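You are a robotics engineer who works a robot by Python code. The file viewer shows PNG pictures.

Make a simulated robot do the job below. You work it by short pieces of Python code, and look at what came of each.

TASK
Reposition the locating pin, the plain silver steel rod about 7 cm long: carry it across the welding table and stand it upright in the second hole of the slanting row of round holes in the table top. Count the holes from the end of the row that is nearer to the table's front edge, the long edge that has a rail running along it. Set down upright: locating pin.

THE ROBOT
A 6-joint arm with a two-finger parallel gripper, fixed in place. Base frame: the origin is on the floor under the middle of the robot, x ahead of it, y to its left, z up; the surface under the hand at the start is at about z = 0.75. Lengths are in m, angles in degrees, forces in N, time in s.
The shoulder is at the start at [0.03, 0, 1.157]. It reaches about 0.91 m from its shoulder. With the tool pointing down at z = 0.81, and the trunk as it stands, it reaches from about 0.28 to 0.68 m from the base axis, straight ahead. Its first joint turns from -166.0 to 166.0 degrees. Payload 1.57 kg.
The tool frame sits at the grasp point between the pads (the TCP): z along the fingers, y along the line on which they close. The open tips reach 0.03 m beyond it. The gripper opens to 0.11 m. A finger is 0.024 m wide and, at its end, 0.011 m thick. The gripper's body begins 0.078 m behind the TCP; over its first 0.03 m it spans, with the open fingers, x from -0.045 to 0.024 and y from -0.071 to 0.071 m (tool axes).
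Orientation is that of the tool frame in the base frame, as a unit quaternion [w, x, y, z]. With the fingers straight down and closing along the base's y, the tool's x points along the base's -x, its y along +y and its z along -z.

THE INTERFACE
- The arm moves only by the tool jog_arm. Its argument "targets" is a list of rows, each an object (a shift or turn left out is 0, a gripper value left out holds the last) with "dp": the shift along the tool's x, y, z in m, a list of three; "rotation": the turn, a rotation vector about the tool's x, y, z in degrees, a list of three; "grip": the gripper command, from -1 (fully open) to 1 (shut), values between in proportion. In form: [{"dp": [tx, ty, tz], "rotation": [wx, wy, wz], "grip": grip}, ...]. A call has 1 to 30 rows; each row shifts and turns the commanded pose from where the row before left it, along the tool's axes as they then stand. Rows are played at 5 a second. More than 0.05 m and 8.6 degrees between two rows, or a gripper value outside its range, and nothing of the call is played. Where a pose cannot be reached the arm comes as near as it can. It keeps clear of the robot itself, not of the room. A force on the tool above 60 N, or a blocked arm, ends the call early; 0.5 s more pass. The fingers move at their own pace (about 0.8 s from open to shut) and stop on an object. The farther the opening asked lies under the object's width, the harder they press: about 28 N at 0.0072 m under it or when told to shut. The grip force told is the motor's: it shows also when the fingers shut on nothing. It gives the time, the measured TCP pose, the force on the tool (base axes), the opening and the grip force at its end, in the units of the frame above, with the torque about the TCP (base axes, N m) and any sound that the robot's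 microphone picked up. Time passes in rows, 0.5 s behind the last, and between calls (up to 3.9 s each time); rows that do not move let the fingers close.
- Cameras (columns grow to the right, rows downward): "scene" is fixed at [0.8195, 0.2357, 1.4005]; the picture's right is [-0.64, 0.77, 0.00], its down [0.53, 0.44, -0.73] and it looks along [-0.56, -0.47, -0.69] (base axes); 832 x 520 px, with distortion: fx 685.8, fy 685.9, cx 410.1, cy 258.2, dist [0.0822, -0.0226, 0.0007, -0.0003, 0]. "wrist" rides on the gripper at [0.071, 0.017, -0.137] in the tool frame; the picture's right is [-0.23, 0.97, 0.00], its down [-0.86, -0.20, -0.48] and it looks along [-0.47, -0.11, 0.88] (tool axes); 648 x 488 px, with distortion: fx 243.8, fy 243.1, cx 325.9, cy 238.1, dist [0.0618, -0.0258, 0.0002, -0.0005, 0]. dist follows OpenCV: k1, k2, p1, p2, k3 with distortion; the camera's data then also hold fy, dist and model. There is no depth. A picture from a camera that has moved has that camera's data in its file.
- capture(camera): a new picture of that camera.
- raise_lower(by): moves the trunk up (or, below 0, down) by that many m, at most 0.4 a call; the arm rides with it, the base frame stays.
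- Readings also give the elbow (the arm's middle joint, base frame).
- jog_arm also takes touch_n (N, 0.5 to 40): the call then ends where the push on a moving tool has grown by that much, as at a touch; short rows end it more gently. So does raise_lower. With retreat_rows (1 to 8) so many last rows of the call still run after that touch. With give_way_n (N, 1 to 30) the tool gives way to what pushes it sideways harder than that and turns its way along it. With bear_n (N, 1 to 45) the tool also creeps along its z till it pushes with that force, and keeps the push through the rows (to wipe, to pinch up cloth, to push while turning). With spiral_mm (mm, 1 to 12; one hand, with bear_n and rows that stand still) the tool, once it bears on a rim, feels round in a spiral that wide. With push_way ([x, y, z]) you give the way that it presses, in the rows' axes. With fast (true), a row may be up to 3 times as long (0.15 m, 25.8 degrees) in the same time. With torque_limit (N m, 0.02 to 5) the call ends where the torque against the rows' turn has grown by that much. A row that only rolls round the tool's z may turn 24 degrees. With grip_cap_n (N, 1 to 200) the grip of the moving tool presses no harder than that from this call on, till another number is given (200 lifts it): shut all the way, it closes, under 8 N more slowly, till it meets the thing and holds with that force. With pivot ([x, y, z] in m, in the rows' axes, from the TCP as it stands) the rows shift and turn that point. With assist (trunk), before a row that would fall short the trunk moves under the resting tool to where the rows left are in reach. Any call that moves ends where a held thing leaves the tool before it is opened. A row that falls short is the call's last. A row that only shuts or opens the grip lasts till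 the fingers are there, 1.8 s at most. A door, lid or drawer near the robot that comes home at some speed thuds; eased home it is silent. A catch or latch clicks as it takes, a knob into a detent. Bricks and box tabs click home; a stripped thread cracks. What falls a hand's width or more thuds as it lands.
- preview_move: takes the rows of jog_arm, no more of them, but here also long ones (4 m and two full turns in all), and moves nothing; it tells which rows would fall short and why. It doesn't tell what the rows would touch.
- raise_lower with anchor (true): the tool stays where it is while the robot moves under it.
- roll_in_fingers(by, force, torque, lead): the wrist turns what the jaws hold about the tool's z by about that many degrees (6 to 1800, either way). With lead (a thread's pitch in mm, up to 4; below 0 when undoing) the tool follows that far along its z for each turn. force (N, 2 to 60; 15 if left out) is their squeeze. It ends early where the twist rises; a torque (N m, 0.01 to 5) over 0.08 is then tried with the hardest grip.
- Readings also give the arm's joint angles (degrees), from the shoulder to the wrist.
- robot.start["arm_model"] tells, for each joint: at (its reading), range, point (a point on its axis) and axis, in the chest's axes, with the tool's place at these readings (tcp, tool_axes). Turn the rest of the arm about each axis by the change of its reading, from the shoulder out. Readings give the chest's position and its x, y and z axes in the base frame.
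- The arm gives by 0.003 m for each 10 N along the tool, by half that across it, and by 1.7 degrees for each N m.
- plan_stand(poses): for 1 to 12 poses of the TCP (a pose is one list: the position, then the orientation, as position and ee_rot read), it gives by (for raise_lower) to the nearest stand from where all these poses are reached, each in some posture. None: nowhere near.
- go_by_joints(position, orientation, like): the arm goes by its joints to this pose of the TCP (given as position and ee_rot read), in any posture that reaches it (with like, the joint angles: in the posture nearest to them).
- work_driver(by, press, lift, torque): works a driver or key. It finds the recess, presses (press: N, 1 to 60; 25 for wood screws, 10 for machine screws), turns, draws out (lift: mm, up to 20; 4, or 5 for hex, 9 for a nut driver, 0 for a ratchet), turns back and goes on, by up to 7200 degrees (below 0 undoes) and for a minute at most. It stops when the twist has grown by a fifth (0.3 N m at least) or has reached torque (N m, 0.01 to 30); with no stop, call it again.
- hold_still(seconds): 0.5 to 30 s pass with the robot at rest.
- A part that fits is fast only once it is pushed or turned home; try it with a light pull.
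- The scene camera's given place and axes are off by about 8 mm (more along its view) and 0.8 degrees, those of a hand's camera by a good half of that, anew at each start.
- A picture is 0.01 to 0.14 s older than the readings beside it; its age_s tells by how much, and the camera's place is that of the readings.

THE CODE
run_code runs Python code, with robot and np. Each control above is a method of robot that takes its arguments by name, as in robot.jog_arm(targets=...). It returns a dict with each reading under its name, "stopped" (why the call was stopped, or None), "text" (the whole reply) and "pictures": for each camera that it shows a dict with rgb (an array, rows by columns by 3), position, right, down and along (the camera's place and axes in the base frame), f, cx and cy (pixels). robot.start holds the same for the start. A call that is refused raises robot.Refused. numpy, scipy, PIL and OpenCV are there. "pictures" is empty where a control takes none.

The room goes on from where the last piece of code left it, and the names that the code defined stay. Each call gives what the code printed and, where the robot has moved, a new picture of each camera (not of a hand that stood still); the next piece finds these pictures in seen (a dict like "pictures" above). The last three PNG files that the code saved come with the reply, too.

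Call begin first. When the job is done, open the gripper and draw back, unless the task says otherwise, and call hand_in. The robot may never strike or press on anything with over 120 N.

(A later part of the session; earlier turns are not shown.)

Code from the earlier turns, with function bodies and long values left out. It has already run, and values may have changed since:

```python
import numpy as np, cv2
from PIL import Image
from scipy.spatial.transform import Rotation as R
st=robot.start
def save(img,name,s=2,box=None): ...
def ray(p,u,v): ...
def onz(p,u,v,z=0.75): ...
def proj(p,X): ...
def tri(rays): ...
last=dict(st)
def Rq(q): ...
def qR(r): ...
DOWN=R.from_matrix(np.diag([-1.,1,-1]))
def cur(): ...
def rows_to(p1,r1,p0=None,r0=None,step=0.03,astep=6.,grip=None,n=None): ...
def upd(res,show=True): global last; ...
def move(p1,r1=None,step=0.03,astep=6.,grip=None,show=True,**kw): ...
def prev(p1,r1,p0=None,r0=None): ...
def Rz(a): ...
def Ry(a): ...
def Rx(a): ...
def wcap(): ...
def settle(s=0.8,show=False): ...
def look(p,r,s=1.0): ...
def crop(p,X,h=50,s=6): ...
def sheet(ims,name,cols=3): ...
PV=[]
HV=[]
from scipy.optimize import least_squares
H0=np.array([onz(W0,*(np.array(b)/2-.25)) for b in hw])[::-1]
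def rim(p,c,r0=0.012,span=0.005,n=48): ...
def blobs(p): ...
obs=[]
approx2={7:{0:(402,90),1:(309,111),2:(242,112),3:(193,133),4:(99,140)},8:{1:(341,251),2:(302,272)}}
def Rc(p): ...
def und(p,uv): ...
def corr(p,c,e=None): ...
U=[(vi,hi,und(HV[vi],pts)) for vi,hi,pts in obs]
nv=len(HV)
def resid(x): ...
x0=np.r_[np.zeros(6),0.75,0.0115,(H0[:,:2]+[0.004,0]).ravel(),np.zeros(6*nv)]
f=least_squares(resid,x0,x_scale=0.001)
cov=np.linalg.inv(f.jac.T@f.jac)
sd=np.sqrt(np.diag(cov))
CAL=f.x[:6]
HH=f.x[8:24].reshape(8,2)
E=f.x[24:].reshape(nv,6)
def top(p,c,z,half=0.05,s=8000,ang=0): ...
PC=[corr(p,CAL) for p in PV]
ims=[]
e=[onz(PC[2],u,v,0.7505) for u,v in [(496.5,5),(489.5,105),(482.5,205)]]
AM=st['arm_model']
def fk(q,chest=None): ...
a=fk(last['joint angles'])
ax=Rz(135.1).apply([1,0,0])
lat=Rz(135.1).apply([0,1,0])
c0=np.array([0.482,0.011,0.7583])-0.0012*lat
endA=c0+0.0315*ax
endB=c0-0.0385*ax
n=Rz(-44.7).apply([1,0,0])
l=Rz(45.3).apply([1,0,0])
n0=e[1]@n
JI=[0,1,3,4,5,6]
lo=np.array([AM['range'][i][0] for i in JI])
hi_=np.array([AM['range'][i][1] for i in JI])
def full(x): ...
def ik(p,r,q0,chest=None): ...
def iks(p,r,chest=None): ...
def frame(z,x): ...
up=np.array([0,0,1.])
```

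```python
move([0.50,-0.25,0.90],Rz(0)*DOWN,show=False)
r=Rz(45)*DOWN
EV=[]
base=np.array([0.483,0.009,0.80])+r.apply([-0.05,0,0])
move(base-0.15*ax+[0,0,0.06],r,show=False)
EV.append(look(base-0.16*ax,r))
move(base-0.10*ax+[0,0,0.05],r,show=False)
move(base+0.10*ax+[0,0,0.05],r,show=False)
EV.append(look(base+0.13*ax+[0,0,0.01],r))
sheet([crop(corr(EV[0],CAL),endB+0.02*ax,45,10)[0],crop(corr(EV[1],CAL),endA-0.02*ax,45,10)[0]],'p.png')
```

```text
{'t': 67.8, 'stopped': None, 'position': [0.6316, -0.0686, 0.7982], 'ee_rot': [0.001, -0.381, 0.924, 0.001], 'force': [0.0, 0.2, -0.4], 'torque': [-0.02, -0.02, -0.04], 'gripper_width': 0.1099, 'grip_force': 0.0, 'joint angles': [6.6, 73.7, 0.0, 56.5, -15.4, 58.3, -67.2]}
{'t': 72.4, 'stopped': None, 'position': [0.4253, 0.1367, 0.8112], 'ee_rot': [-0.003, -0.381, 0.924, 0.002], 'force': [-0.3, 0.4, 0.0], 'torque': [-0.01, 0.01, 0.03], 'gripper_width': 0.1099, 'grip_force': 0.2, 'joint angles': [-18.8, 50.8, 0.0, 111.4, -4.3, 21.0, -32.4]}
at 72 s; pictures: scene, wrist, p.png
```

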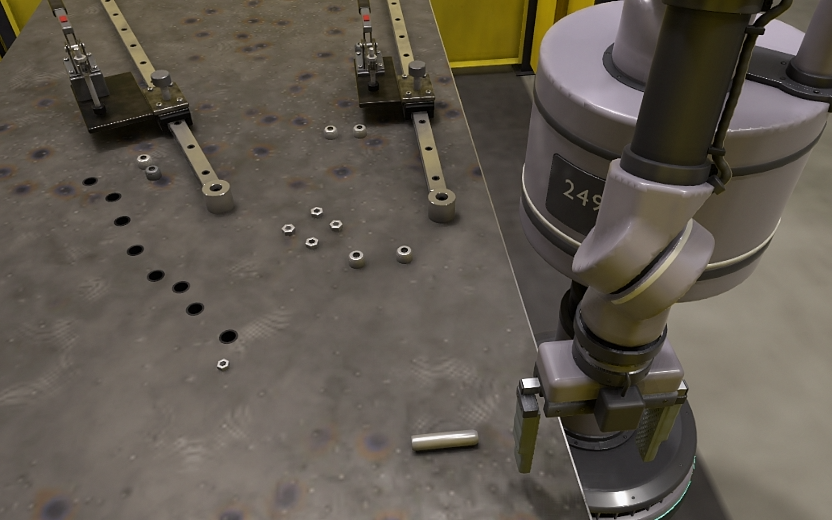

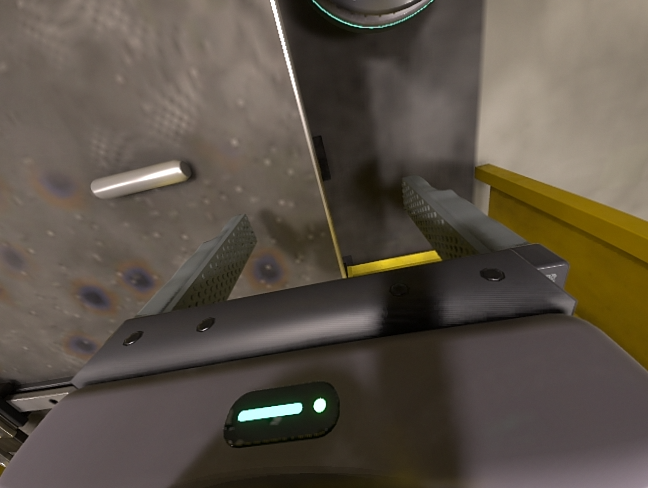

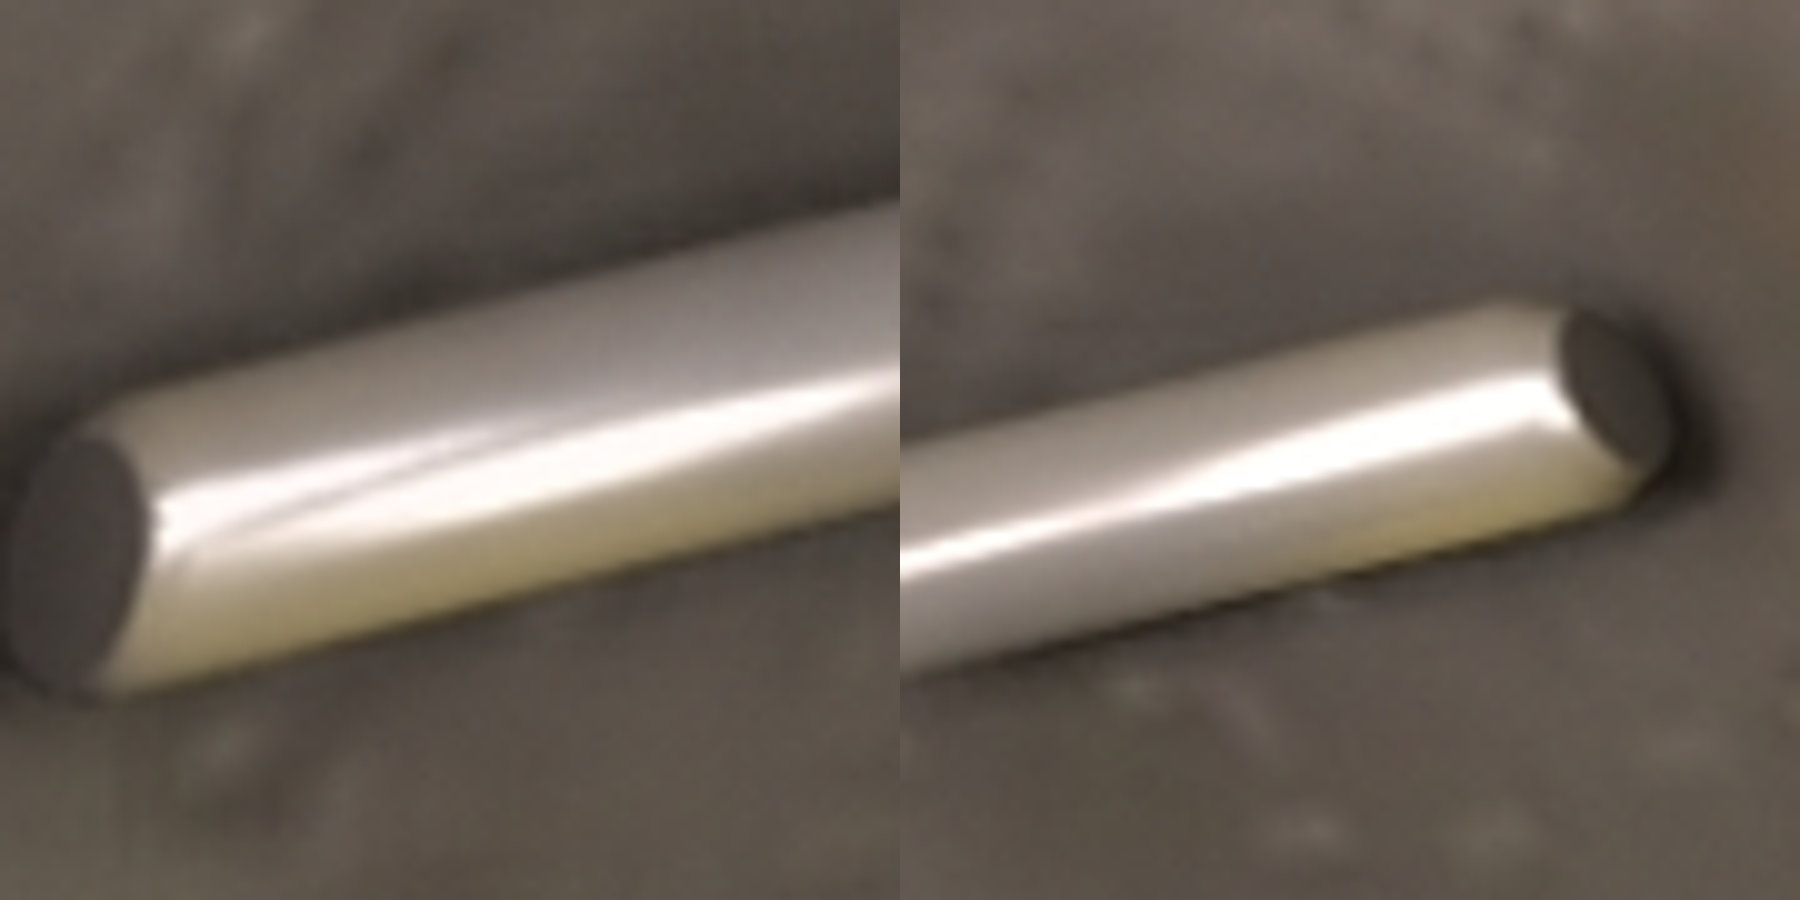

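```python
t=-ax
for th in (40,45):
  z=np.sin(np.radians(th))*t-np.cos(np.radians(th))*up
  for sgn in (1,-1):
    r=frame(z,sgn*t); p=endA+0.022*t-0.022*z
    print('pick',th,sgn,[(np.round(q).tolist(),round(s,3)) for q,s in iks(p,r)])
def simpath(way,q0,n=12):
    q=np.array(q0,float)
    for (pa,ra),(pb,rb) in zip(way[:-1],way[1:]):
        worst=1;mer=0;mj=0
        for s in np.linspace(0,1,n+1)[1:]:
            p=np.array(pa)*(1-s)+np.array(pb)*s; r=ra*R.from_rotvec((ra.inv()*rb).as_rotvec()*s)
            q2,er,sv=ik(p,r,q);mj=max(mj,np.abs(q2-q).max());q=q2;worst=min(worst,sv);mer=max(mer,er)
        print(np.round(q),'minsv',round(worst,3),'err',round(mer,4),'maxstep',round(mj))
    return q
def T(yaw,tilt): return Rz(yaw)*Ry(tilt)*DOWN
pk=endA+0.022*t-0.022*T(135,45).apply([0,0,1])
way=[cur(),([0.48,0.03,0.90],T(45,0)),([0.48,0.03,0.90],T(135,0)),(pk+[0,0,.1],T(135,45)),(pk,T(135,45)),(pk+[0,0,.15],T(135,45)),([0.5,-0.05,0.93],T(135,0)),([0.52,-0.25,0.93],T(25,0)),([0.51,-0.36,0.90],T(25,-45)),([0.51,-0.365,0.80],T(25,-45))]
simpath(way,last['joint angles'])
```

```text
pick 40 1 [([-23.0, 63.0, 0.0, 118.0, -126.0, 47.0, -10.0], np.float64(0.074)), ([-23.0, 63.0, 0.0, 118.0, 79.0, -47.0, -166.0], np.float64(0.074))]
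pick 40 -1 [([-23.0, 63.0, 0.0, 118.0, -126.0, 47.0, 170.0], np.float64(0.074)), ([-23.0, 63.0, 0.0, 118.0, 79.0, -47.0, 14.0], np.float64(0.074))]
pick 45 1 [([-26.0, 66.0, 0.0, 117.0, -127.0, 54.0, -10.0], np.float64(0.083)), ([-26.0, 66.0, 0.0, 117.0, 82.0, -54.0, -161.0], np.float64(0.083))]
pick 45 -1 [([-26.0, 66.0, 0.0, 117.0, -127.0, 54.0, 170.0], np.float64(0.083)), ([-26.0, 66.0, 0.0, 117.0, 82.0, -54.0, 19.0], np.float64(0.083))]
[ -4.  41.   0. 108.  -9.  37. -51.] minsv 0.062 err 0.0 maxstep 2
[  -4.   41.    0.  108.   -9.   37. -141.] minsv 0.097 err 0.0 maxstep 8
[ -26.   48.    0.  126. -117.   51.  -21.] minsv 0.04 err 0.0 maxstep 17
[ -26.   66.    0.  117. -126.   54.  -10.] minsv 0.078 err 0.0 maxstep 1
[ -26.   40.    0.  129. -110.   49.  -29.] minsv 0.076 err 0.0 maxstep 2
[   6.   39.    0.  102.  -12.   44. -153.] minsv 0.043 err 0.0 maxstep 17
[ 27.  49.   0.  81. -15.  58. -67.] minsv 0.091 err 0.0 maxstep 7
[  53.   60.    0.   82.   49.   58. -143.] minsv 0.078 err 0.0 maxstep 8
[  54.   74.    0.   73.   54.   56. -149.] minsv 0.076 err 0.0 maxstep 1
at 72 s; pictures: none, as the robot has not moved
```

```python
move([0.48,0.03,0.90],T(45,0),show=False)
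move([0.48,0.03,0.90],T(135,0),show=False,astep=8)
RP=T(135.1,45)
G=endA+0.009*t+up*0.0229
print(G,prev(G+[0,0,0.09],RP))
move(G+[0,0,0.09],RP,astep=2,grip=0.15)
settle()
move(G+[0,0,0.04],RP,step=0.01,show=False);settle(1,True)
p=wcap();q=corr(p,CAL)
im=cv2.resize(p['rgb'],None,fx=3,fy=3,interpolation=cv2.INTER_CUBIC)
for X in (endA,endB,endA+0.0078*lat,endA-0.0078*lat,endB+0.0078*lat,endB-0.0078*lat):
    u,v=proj(q,X)[0]*3+1; cv2.circle(im,(int(u),int(v)),3,(255,0,0),-1)
Image.fromarray(im[200:1000,500:1500]).save('w.png')
```

```text
[0.4669 0.0277 0.7812] every row is in reach
{'t': 81.5, 'stopped': None, 'position': [0.4666, 0.028, 0.8708], 'ee_rot': [0.144, 0.853, -0.356, 0.353], 'force': [0.2, 0.1, -0.4], 'torque': [0.02, -0.01, 0.0], 'gripper_width': 0.047, 'grip_force': 0.1, 'joint angles': [-25.2, 48.7, 0.0, 125.8, -117.7, 50.2, -20.4]}
{'t': 84.7, 'stopped': None, 'position': [0.4681, 0.0272, 0.8209], 'ee_rot': [0.148, 0.853, -0.355, 0.352], 'force': [-0.1, -0.3, 0.1], 'torque': [0.03, -0.01, 0.02], 'gripper_width': 0.047, 'grip_force': 0.2, 'joint angles': [-25.1, 57.6, 0.0, 121.7, -122.5, 52.0, -15.0]}
at 85 s; pictures: scene, wrist, w.png
```

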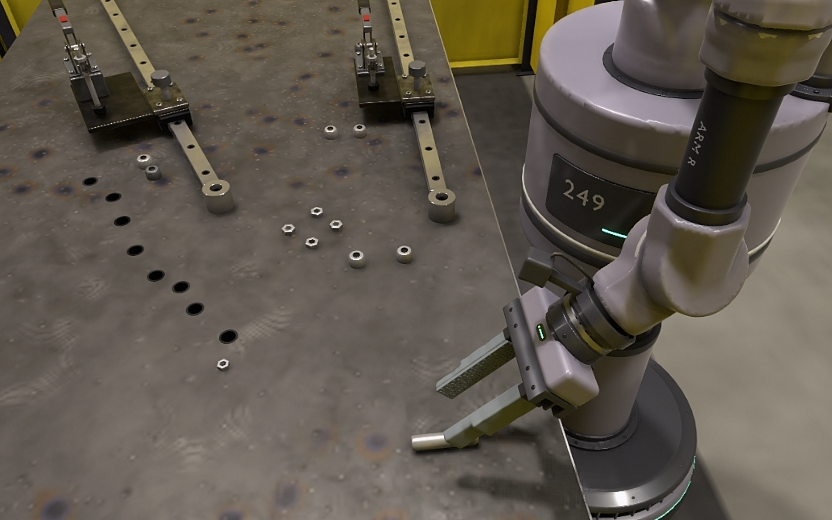

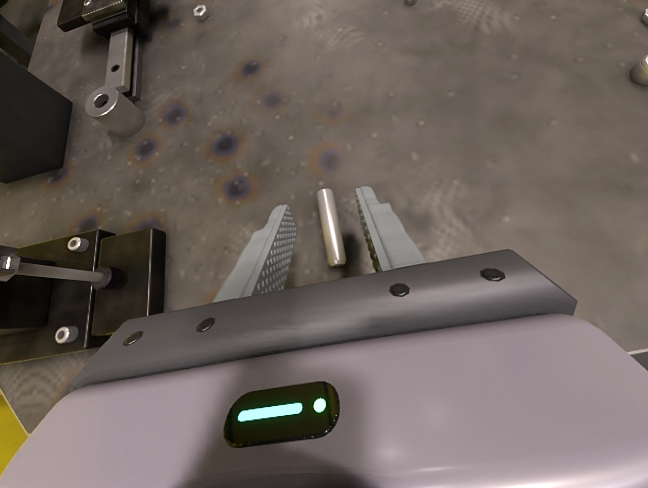

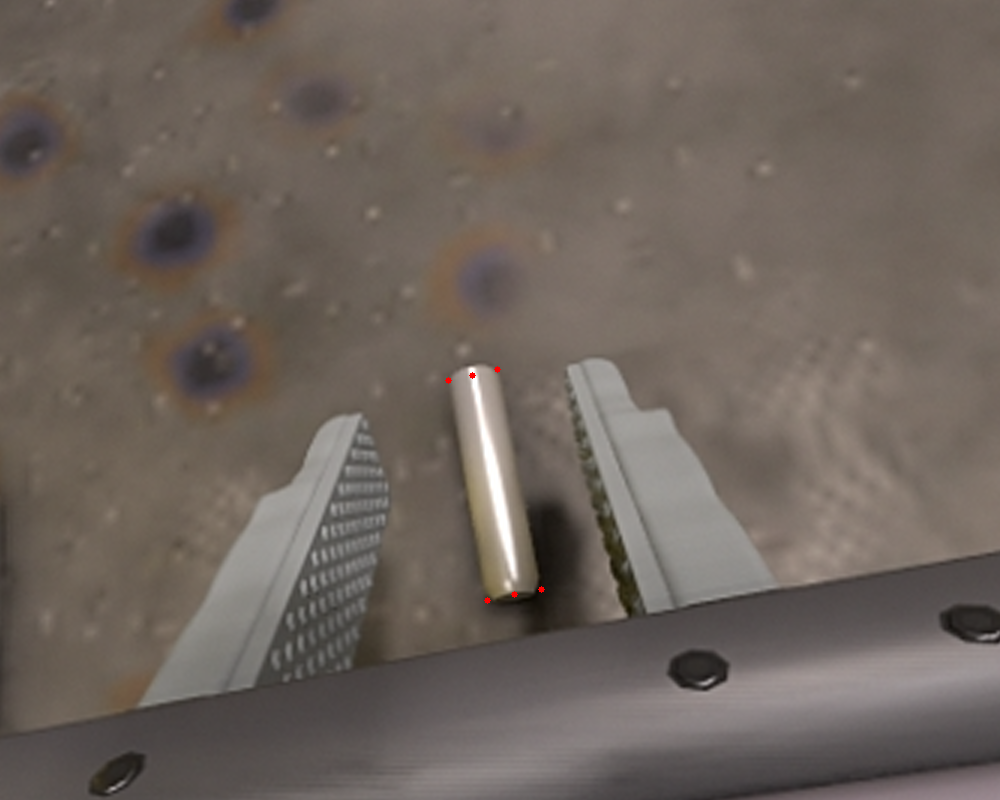

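```python
move(G+[0,0,0.008],RP,step=0.006,show=False,touch_n=4);settle(1,True)
res=move(G+[0,0,-0.005],RP,step=0.001,touch_n=3)
print(res['text'])
settle(1,True)
```

```text
{'t': 87.4, 'stopped': None, 'position': [0.4647, 0.0267, 0.7906], 'ee_rot': [0.148, 0.854, -0.351, 0.353], 'force': [0.3, 0.8, -0.4], 'torque': [0.0, 0.01, 0.01], 'gripper_width': 0.047, 'grip_force': 0.1, 'joint angles': [-25.2, 63.0, 0.0, 119.1, -125.8, 53.2, -11.6]}
{'t': 90.6, 'stopped': "stopped in row 14: the force on the tool changed by as much as was asked; the commanded pose now lies on the row's line, as far along as the tool got", 'position': [0.4672, 0.0274, 0.7787], 'ee_rot': [0.144, 0.854, -0.353, 0.354], 'force': [1.6, 0.5, 0.3], 'torque': [-0.01, 0.02, 0.02], 'gripper_width': 0.0465, 'grip_force': 0.0, 'joint angles': [-25.2, 64.8, 0.0, 117.8, -126.9, 53.6, -10.3]}
STOP t: 90.6
position: [0.4672, 0.0274, 0.7787]
ee_rot: [0.144, 0.854, -0.353, 0.354]
force: [1.6, 0.5, 0.3]
torque: [-0.01, 0.02, 0.02]
gripper_width: 0.0465
grip_force: 0.0
joint angles: [-25.2, 64.8, 0.0, 117.8, -126.9, 53.6, -10.3]
elbow: [0.3265, 0.139, 1.2694]
joints allow a turn about the tool's z of: [180.0, -160.0]
trunk travel left (down, up): [-0.15, 0.44]
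chest position: [0.0017, -0.0003, 1.1571]
chest axes: [[1.0, 0.0, 0.0], [0.0, 1.0, 0.0], [0.0, 0.0, 1.0]]
stopped in row 14: the force on the tool changed by as much as was asked; the commanded pose now lies on the row's line, as far along as the tool got
t: 90.6
position: [0.4672, 0.0274, 0.7787]
ee_rot: [0.144, 0.854, -0.353, 0.354]
force: [1.6, 0.5, 0.3]
torque: [-0.01, 0.02, 0.02]
gripper_width: 0.0465
grip_force: 0.0
joint angles: [-25.2, 64.8, 0.0, 117.8, -126.9, 53.6, -10.3]
elbow: [0.3265, 0.139, 1.2694]
joints allow a turn about the tool's z of: [180.0, -160.0]
trunk travel left (down, up): [-0.15, 0.44]
chest position: [0.0017, -0.0003, 1.1571]
chest axes: [[1.0, 0.0, 0.0], [0.0, 1.0, 0.0], [0.0, 0.0, 1.0]]
stopped in row 14: the force on the tool changed by as much as was asked; the commanded pose now lies on the row's line, as far along as the tool got
{'t': 91.6, 'stopped': None, 'position': [0.4671, 0.0274, 0.7788], 'ee_rot': [0.144, 0.854, -0.354, 0.353], 'force': [0.0, 0.0, 0.7], 'torque': [-0.03, 0.0, 0.0], 'gripper_width': 0.0468, 'grip_force': 0.1, 'joint angles': [-25.2, 64.8, 0.0, 117.8, -127.0, 53.6, -10.3]}
at 92 s; pictures: scene, wrist
```

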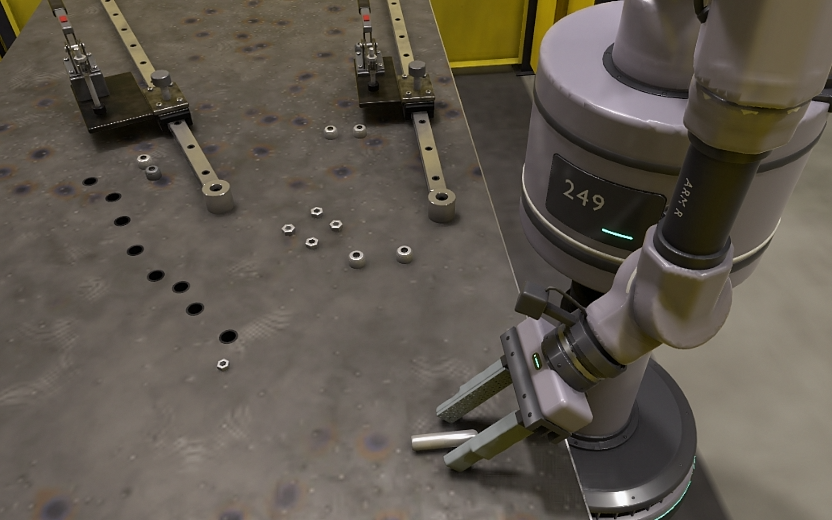

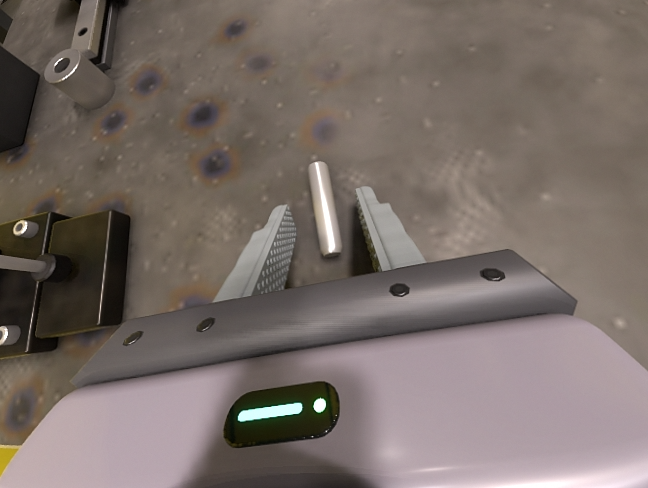

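```python
def shift(d,n=1,grip=None,show=True,**kw):
    r=cur()[1]; row={'dp':[float(x) for x in r.inv().apply(np.array(d,float)/n)]}
    if grip is not None: row['grip']=grip
    return upd(robot.jog_arm(targets=[dict(row) for _ in range(n)],**kw),show)
shift([0,0,0.0007],1)
upd(robot.jog_arm(targets=[{'grip':g} for g in (0.4,0.55,0.65,0.72,0.8,1.0)]+[{},{}]))
settle(1,True)
Pg=wcap()
save(Pg['rgb'],'w.png',5,(240,130,420,300))
```

```text
{'t': 92.1, 'stopped': None, 'position': [0.4683, 0.0287, 0.7819], 'ee_rot': [0.144, 0.854, -0.354, 0.353], 'force': [-0.1, 0.4, 0.0], 'torque': [0.0, 0.04, 0.01], 'gripper_width': 0.0468, 'grip_force': 0.2, 'joint angles': [-25.2, 64.6, 0.0, 118.0, -126.9, 53.5, -10.3]}
{'t': 94.9, 'stopped': None, 'position': [0.4682, 0.0287, 0.7819], 'ee_rot': [0.145, 0.853, -0.353, 0.355], 'force': [0.1, 0.7, 1.0], 'torque': [0.01, 0.01, 0.0], 'gripper_width': 0.0148, 'grip_force': 28.3, 'joint angles': [-25.3, 64.7, 0.0, 118.0, -126.9, 53.8, -10.3]}
{'t': 95.9, 'stopped': None, 'position': [0.4682, 0.0287, 0.7819], 'ee_rot': [0.145, 0.853, -0.353, 0.355], 'force': [-1.2, 0.3, 0.9], 'torque': [0.07, 0.04, -0.03], 'gripper_width': 0.0148, 'grip_force': 28.1, 'joint angles': [-25.3, 64.7, 0.0, 118.0, -126.9, 53.8, -10.3]}
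at 96 s; pictures: scene, wrist, w.png
```

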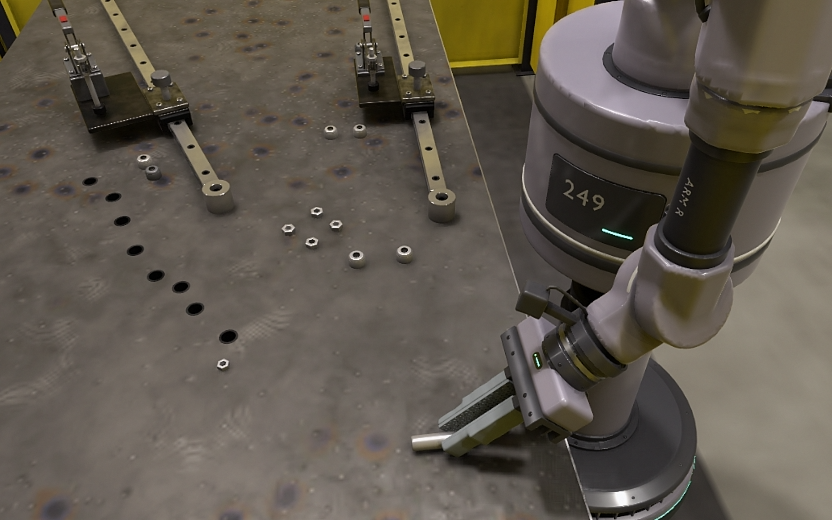

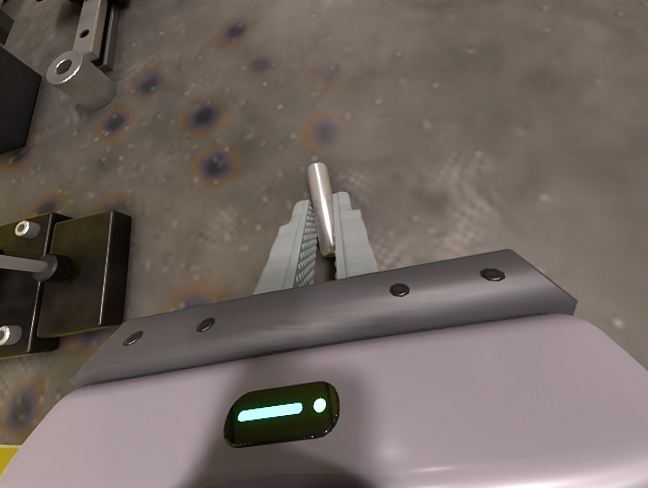

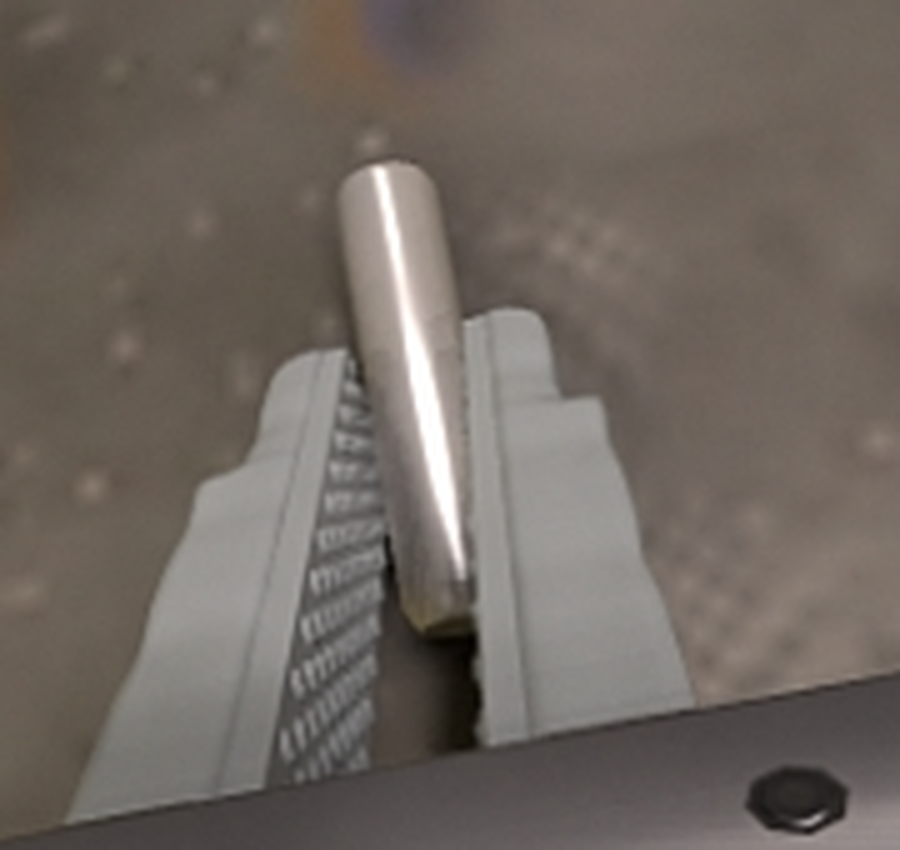

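```python
shift([0,0,0.03],6);settle(2,True)
Pl=wcap()
box=(270,140,380,280)
sheet([Image.fromarray(p['rgb']).crop(box).resize((660,840),Image.BICUBIC) for p in (Pg,Pl)],'w.png')
```

```text
{'t': 97.5, 'stopped': None, 'position': [0.4659, 0.0271, 0.8109], 'ee_rot': [0.145, 0.853, -0.353, 0.355], 'force': [-0.2, -0.7, -1.5], 'torque': [0.07, 0.03, 0.02], 'gripper_width': 0.0148, 'grip_force': 28.0, 'joint angles': [-25.2, 59.7, 0.0, 121.0, -124.9, 52.9, -12.7]}
{'t': 99.5, 'stopped': None, 'position': [0.4661, 0.0272, 0.8108], 'ee_rot': [0.145, 0.853, -0.353, 0.356], 'force': [-0.2, -0.6, -0.7], 'torque': [-0.01, 0.01, 0.0], 'gripper_width': 0.0148, 'grip_force': 28.1, 'joint angles': [-25.2, 59.7, 0.0, 121.0, -124.9, 52.9, -12.7]}
at 99 s; pictures: scene, wrist, w.png
```

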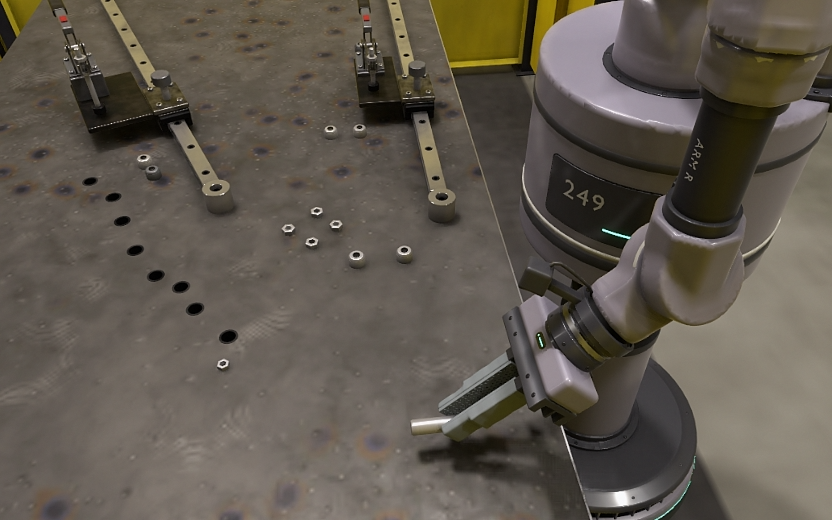

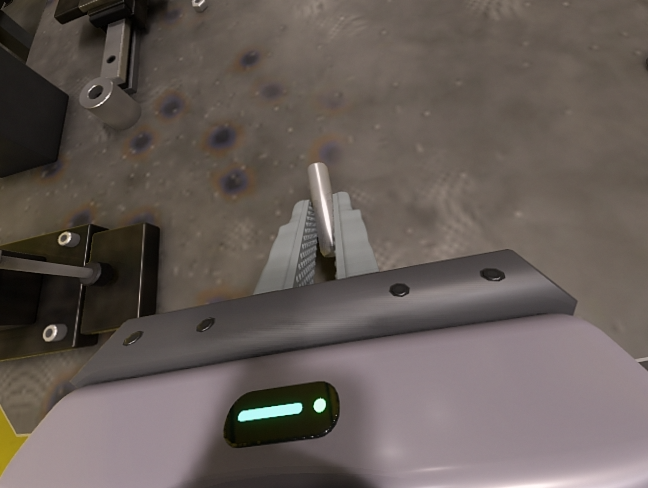

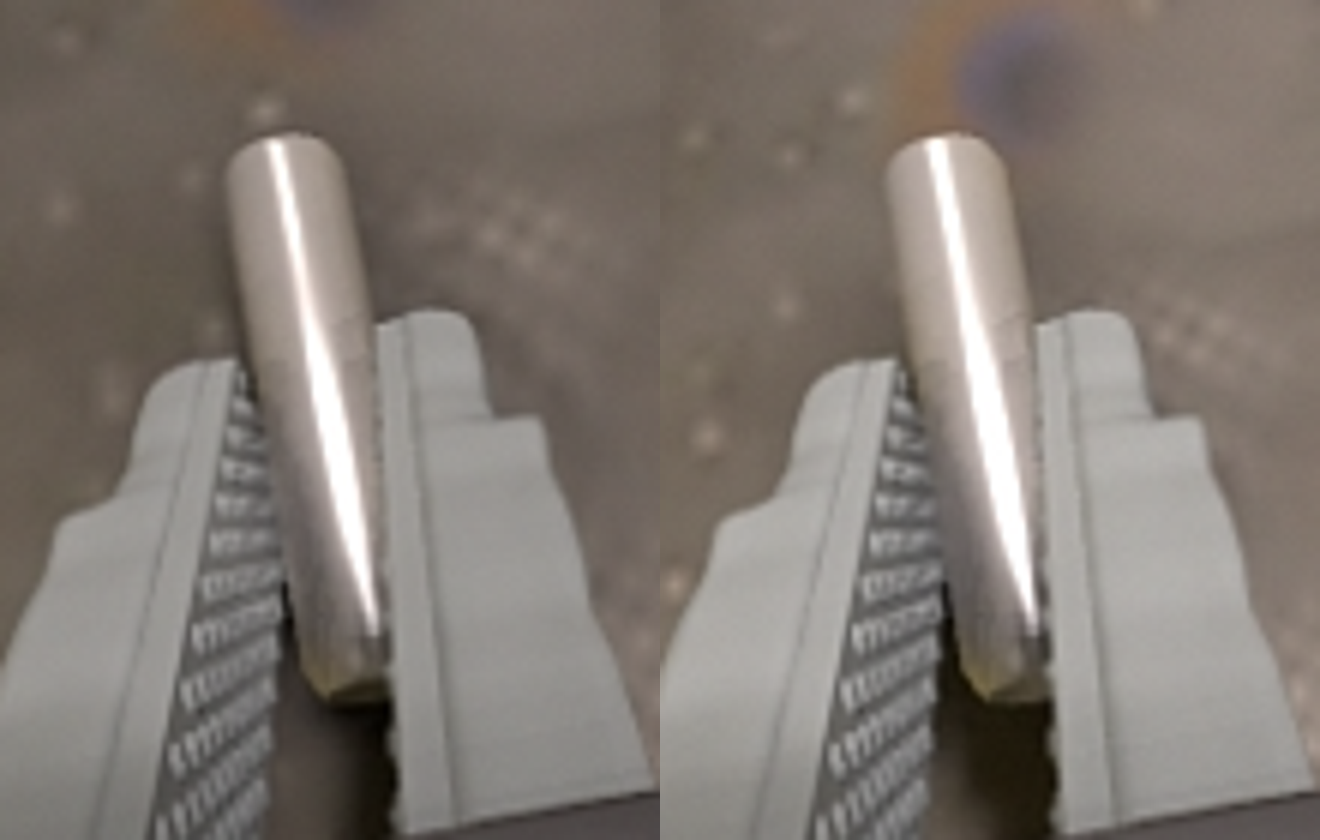

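```python
Rg=Rq([0.145,0.853,-0.353,0.355]); pg=np.array([0.4671,0.0277,0.7807])
a_t=Rg.inv().apply(t); a_t[1]=0; a_t/=np.linalg.norm(a_t)
tip_t=Rg.inv().apply(endB-pg); print(a_t,tip_t,np.degrees(np.arctan2(a_t[0],a_t[2]))); tip_t[1]=0
for p_,r_,a_ in (([0.47,0.02,0.88],RP,3),([0.50,-0.05,0.90],T(135,0),1.6),([0.52,-0.25,0.90],T(25,0),4),([0.51,-0.36,0.88],T(25,-45),2)):
    tx=prev(p_,r_)
    if 'every row is in reach' not in tx: print(tx);break
    res=move(p_,r_,step=0.015,astep=a_)
    if res['stopped']: break
settle(1,True)
Pc=wcap()
sheet([Image.fromarray(p['rgb']).crop(box).resize((660,840),Image.BICUBIC) for p in (Pg,Pc)],'w.png')
```

```text
[0.7057 0.     0.7085] [0.0271 0.0002 0.0589] 44.885227304290076
{'t': 100.9, 'stopped': None, 'position': [0.471, 0.0219, 0.8793], 'ee_rot': [0.147, 0.855, -0.351, 0.353], 'force': [0.1, -0.3, -1.8], 'torque': [0.0, 0.02, 0.03], 'gripper_width': 0.0148, 'grip_force': 28.2, 'joint angles': [-24.1, 47.5, 0.0, 126.1, -117.9, 50.0, -22.1]}
{'t': 104.8, 'stopped': 'stopped in row 18: the held thing left the tool; the commanded pose is now the measured one', 'position': [0.4873, -0.0205, 0.8908], 'ee_rot': [0.063, 0.911, -0.376, 0.16], 'force': [0.7, -0.2, 0.3], 'torque': [0.02, 0.0, -0.01], 'gripper_width': 0.0004, 'grip_force': 0.1, 'joint angles': [-5.3, 39.5, 0.0, 118.4, -64.9, 20.1, -78.1]}
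STOP t: 104.8
position: [0.4873, -0.0205, 0.8908]
ee_rot: [0.063, 0.911, -0.376, 0.16]
force: [0.7, -0.2, 0.3]
torque: [0.02, 0.0, -0.01]
gripper_width: 0.0004
grip_force: 0.1
joint angles: [-5.3, 39.5, 0.0, 118.4, -64.9, 20.1, -78.1]
elbow: [0.2731, 0.0217, 1.4009]
joints allow a turn about the tool's z of: [250.0, -90.0]
trunk travel left (down, up): [-0.15, 0.44]
chest position: [0.0017, -0.0006, 1.1571]
chest axes: [[1.0, 0.0, 0.0], [0.0, 1.0, 0.0003], [0.0, -0.0003, 1.0]]
stopped in row 18: the held thing left the tool; the commanded pose is now the measured one
{'t': 105.8, 'stopped': None, 'position': [0.4873, -0.0202, 0.8908], 'ee_rot': [0.063, 0.911, -0.376, 0.16], 'force': [-0.6, -0.4, -0.4], 'torque': [-0.01, 0.0, 0.02], 'gripper_width': 0.0004, 'grip_force': 0.0, 'joint angles': [-5.3, 39.5, 0.0, 118.4, -64.9, 20.1, -78.1]}
at 106 s; pictures: scene, wrist, w.png
```

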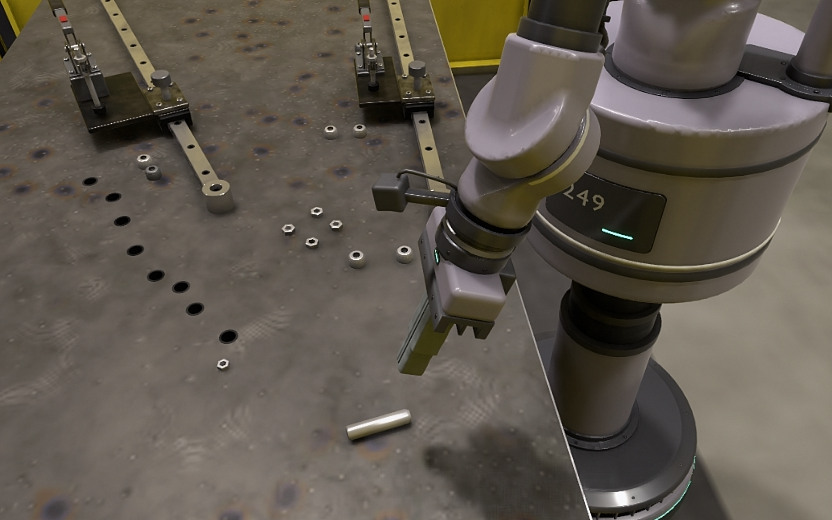

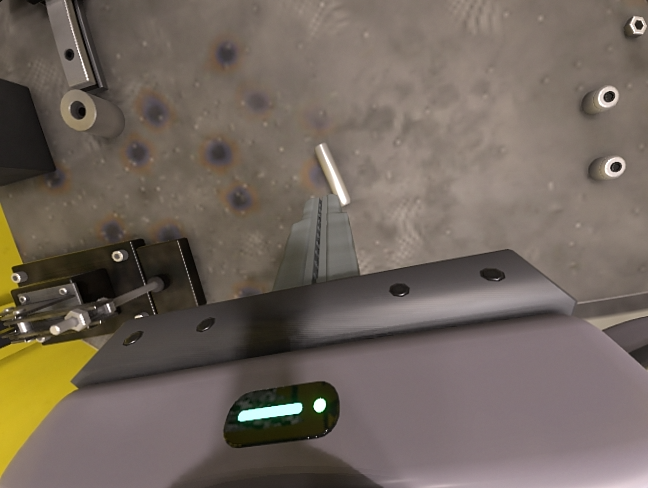

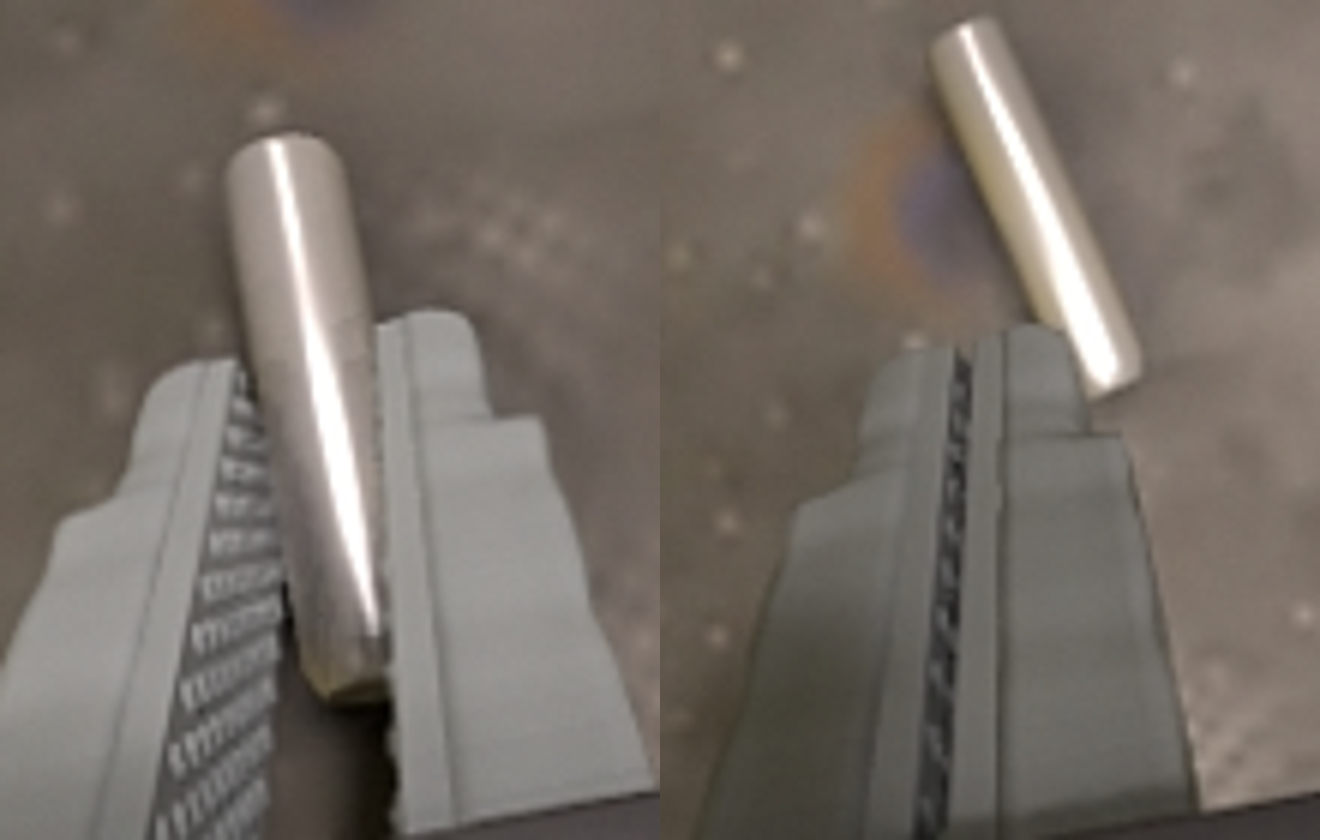

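```python
Sd=seen['scene']
q=corr(Pc,CAL)
eB=onz(q,321,146,0.7583);eA=onz(q,345.5,203,0.7583);print(eA,eB,np.linalg.norm(eA-eB))
pc=(eA+eB)/2; yawp=np.degrees(np.arctan2(*(eA-eB)[1::-1]));print(pc,yawp)
# creep check between grasp and lift pictures
for nm,b in (('tip',(305,158,333,175)),('nose',(318,243,336,260))):
    A_=cv2.cvtColor(Pg['rgb'],cv2.COLOR_RGB2GRAY)[b[1]:b[3],b[0]:b[2]].astype(np.float32);B_=cv2.cvtColor(Pl['rgb'],cv2.COLOR_RGB2GRAY)[b[1]:b[3],b[0]:b[2]].astype(np.float32)
    try: print(nm,cv2.findTransformECC(A_,B_,np.eye(2,3,dtype=np.float32),cv2.MOTION_TRANSLATION,(3,100,1e-6),None,1)[1][:,2])
    except Exception as ex: print(nm,'n/a')
upd(robot.jog_arm(targets=[{'grip':0.1},{}]),False)
r=T(yawp,0)
move([pc[0],pc[1],0.89],r,astep=3,show=False)
PV2=[look(pc+r.apply([-0.03,0,-0.055]),r)]
r=T(yawp-90,0)
PV2.append(look(pc+r.apply([-0.05,0,-0.055]),r))
ims=[]
for p in PV2:
    im=top(corr(p,CAL),pc,0.7583,0.045,9000,yawp).copy()
    for k in range(-4,5):
        cv2.line(im,(405+90*k,0),(405+90*k,20),(255,0,0),1);cv2.line(im,(0,405+90*k),(20,405+90*k),(255,0,0),1)
    ims.append(Image.fromarray(im))
sheet(ims,'p.png')
```

```text
[ 0.484  -0.0403  0.7583] [ 0.5403 -0.0773  0.7583] 0.06733750155216407
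[ 0.5121 -0.0588  0.7583] 146.67956285774926
tip [ 0.0813 -0.1759]
nose [-0.0208  0.3625]
{'t': 111.3, 'stopped': None, 'position': [0.4884, -0.042, 0.814], 'ee_rot': [0.0, 0.958, -0.287, -0.003], 'force': [0.3, 0.6, 0.7], 'torque': [-0.01, -0.02, -0.01], 'gripper_width': 0.0493, 'grip_force': 0.1, 'joint angles': [5.3, 53.7, 0.0, 102.2, -7.1, 28.3, -159.2]}
{'t': 115.6, 'stopped': None, 'position': [0.5379, -0.0171, 0.8136], 'ee_rot': [0.001, -0.474, 0.88, -0.001], 'force': [-0.3, -0.2, 0.1], 'torque': [0.01, -0.01, -0.02], 'gripper_width': 0.0493, 'grip_force': 0.1, 'joint angles': [1.9, 58.0, 0.0, 90.5, -9.3, 36.2, -67.7]}
at 116 s; pictures: scene, wrist, p.png
```

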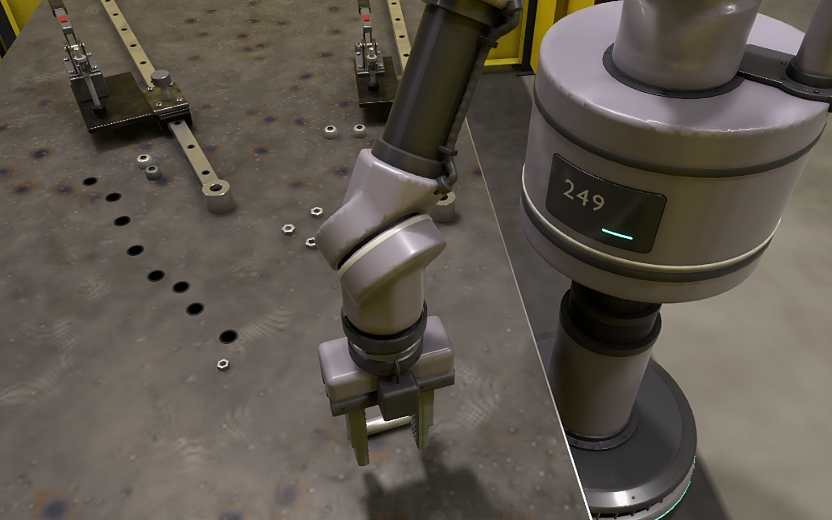

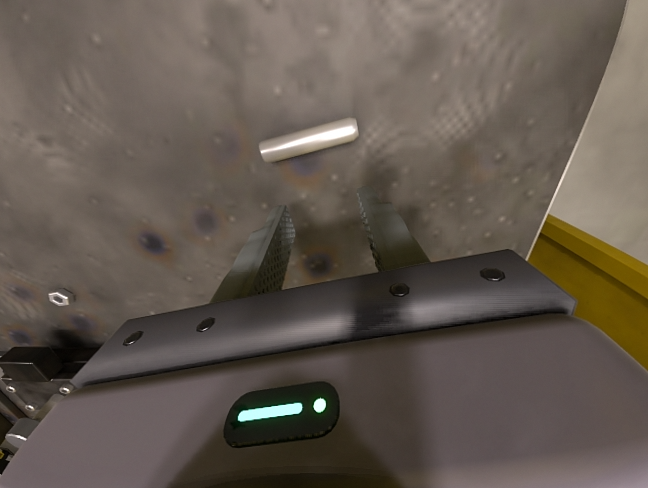

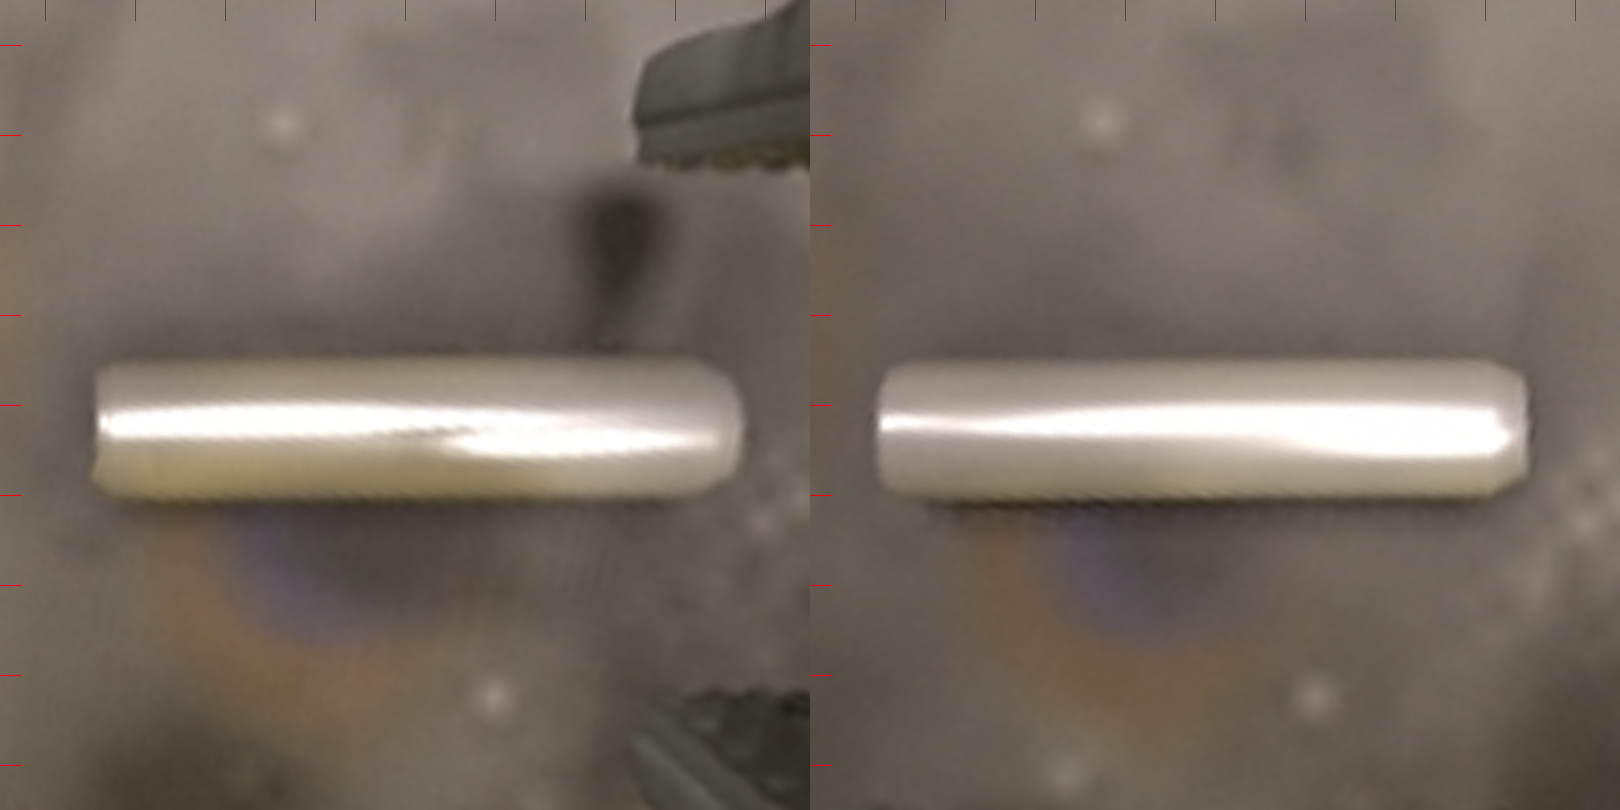

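```python
yawp=146.8
ax=Rz(yawp).apply([1,0,0]);lat=Rz(yawp).apply([0,1,0]);t=-ax
pc2=pc+0.0003*ax-0.0026*lat; endA=pc2+0.035*ax;endB=pc2-0.035*ax
print(pc2)
print('clamp plate',[onz(corr(Pg,CAL),u,v,0.765) for u,v in ((125,212),(120,325))],'clamp body',onz(corr(Pc,CAL),40,305,0.80))
RP=T(yawp,45)
G=pc2-0.0127*t-0.002*t+up*0.0222      # line of contact 2 mm to the nose side of the middle
tip_t=RP.inv().apply(endB-G);a_t=RP.inv().apply(t)
print(G,tip_t,a_t)
def pose_low(base_xy,yaw,tilt,clear):
    r=T(yaw,tilt);tp=r.apply(tip_t);a=r.apply(a_t)
    low=min(tp[2]-0.008*np.sqrt(max(0,1-a[2]**2)),r.apply([-0.012,0,0.03])[2],r.apply([0.012,0,0.03])[2])
    return np.array([base_xy[0]-tp[0],base_xy[1]-tp[1],0.7505+clear-low]),r
for yw,bxy in ((146.8,endB[:2]),(120,[0.53,-0.10]),(100,[0.52,-0.12])):
    print('yaw',yw)
    way=[cur(),(G+[0,0,0.08],T(yawp,0)),(G+[0,0,0.08],RP),(G,RP)]+[pose_low(bxy,yw,tl,0.008) for tl in (45,30,15,0,-15,-30,-45)]
    simpath(way,last['joint angles'],n=8)
```

```text
[ 0.5133 -0.0565  0.7583]
clamp plate [array([0.6164, 0.0986, 0.765 ]), array([0.5532, 0.1565, 0.765 ])] clamp body [0.7065 0.2357 0.8   ]
[ 0.501  -0.0484  0.7805] [ 0.0194 -0.      0.0508] [0.7071 0.     0.7071]
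yaw 146.8
[   6.   48.    0.  101.   -9.   35. -162.] minsv 0.094 err 0.0 maxstep 12
[  -8.   50.    0.  129. -152.   52.  -14.] minsv 0.022 err 0.0 maxstep 45
[  -8.   65.    0.  121. -158.   58.  -10.] minsv 0.085 err 0.0 maxstep 2
[  -8.   63.    0.  122. -157.   58.  -11.] minsv 0.092 err 0.0 maxstep 0
[  -2.   55.    0.  118. -144.   29.  -16.] minsv 0.054 err 0.0 maxstep 4
[   3.   53.    0.  108.  -57.   11. -100.] minsv 0.017 err 0.0 maxstep 21
[   7.   57.    0.   93.   -9.   35. -163.] minsv 0.026 err 0.0 maxstep 18
[   9.   65.    0.   75.  -13.   61. -172.] minsv 0.085 err 0.0255 maxstep 4
[   9.   71.    0.   63.  -16.   78. -172.] minsv 0.072 err 0.0788 maxstep 2
[  10.   77.    0.   54.  -17.   90. -172.] minsv 0.061 err 0.1346 maxstep 2
yaw 120
[   6.   48.    0.  101.   -9.   35. -162.] minsv 0.094 err 0.0 maxstep 12
[  -8.   50.    0.  129. -152.   52.  -14.] minsv 0.022 err 0.0 maxstep 45
[  -8.   65.    0.  121. -158.   58.  -10.] minsv 0.085 err 0.0 maxstep 2
[ -13.   65.    0.  109. -113.   51.  -22.] minsv 0.078 err 0.0 maxstep 6
[ -6.  58.   0. 109. -98.  31. -36.] minsv 0.05 err 0.0 maxstep 3
[  2.  55.   0. 104. -50.  21. -86.] minsv 0.038 err 0.0 maxstep 9
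[  10.   57.    0.   94.   -9.   34. -138.] minsv 0.046 err 0.0 maxstep 9
[  16.   63.    0.   78.   -2.   58. -161.] minsv 0.088 err 0.0 maxstep 4
[  20.   74.    0.   59.   -6.   84. -172.] minsv 0.067 err 0.0142 maxstep 4
[  21.   82.    0.   46.   -7.  100. -172.] minsv 0.05 err 0.0666 maxstep 2
yaw 100
[   6.   48.    0.  101.   -9.   35. -162.] minsv 0.094 err 0.0 maxstep 12
[  -8.   50.    0.  129. -152.   52.  -14.] minsv 0.022 err 0.0 maxstep 45
[  -8.   65.    0.  121. -158.   58.  -10.] minsv 0.085 err 0.0 maxstep 2
[-12.  68.   0.  95. -86.  56. -38.] minsv 0.078 err 0.0 maxstep 10
[ -5.  60.   0.  99. -72.  40. -49.] minsv 0.067 err 0.0 maxstep 2
[  3.  56.   0.  99. -43.  30. -78.] minsv 0.06 err 0.0 maxstep 5
[  12.   57.    0.   94.   -9.   34. -121.] minsv 0.063 err 0.0 maxstep 6
[  19.   61.    0.   84.    6.   51. -148.] minsv 0.091 err 0.0 maxstep 4
[  26.   70.    0.   70.    7.   73. -164.] minsv 0.081 err 0.0 maxstep 3
[  30.   82.    0.   50.    2.   97. -172.] minsv 0.057 err 0.0153 maxstep 3
at 116 s; pictures: none, as the robot has not moved
```

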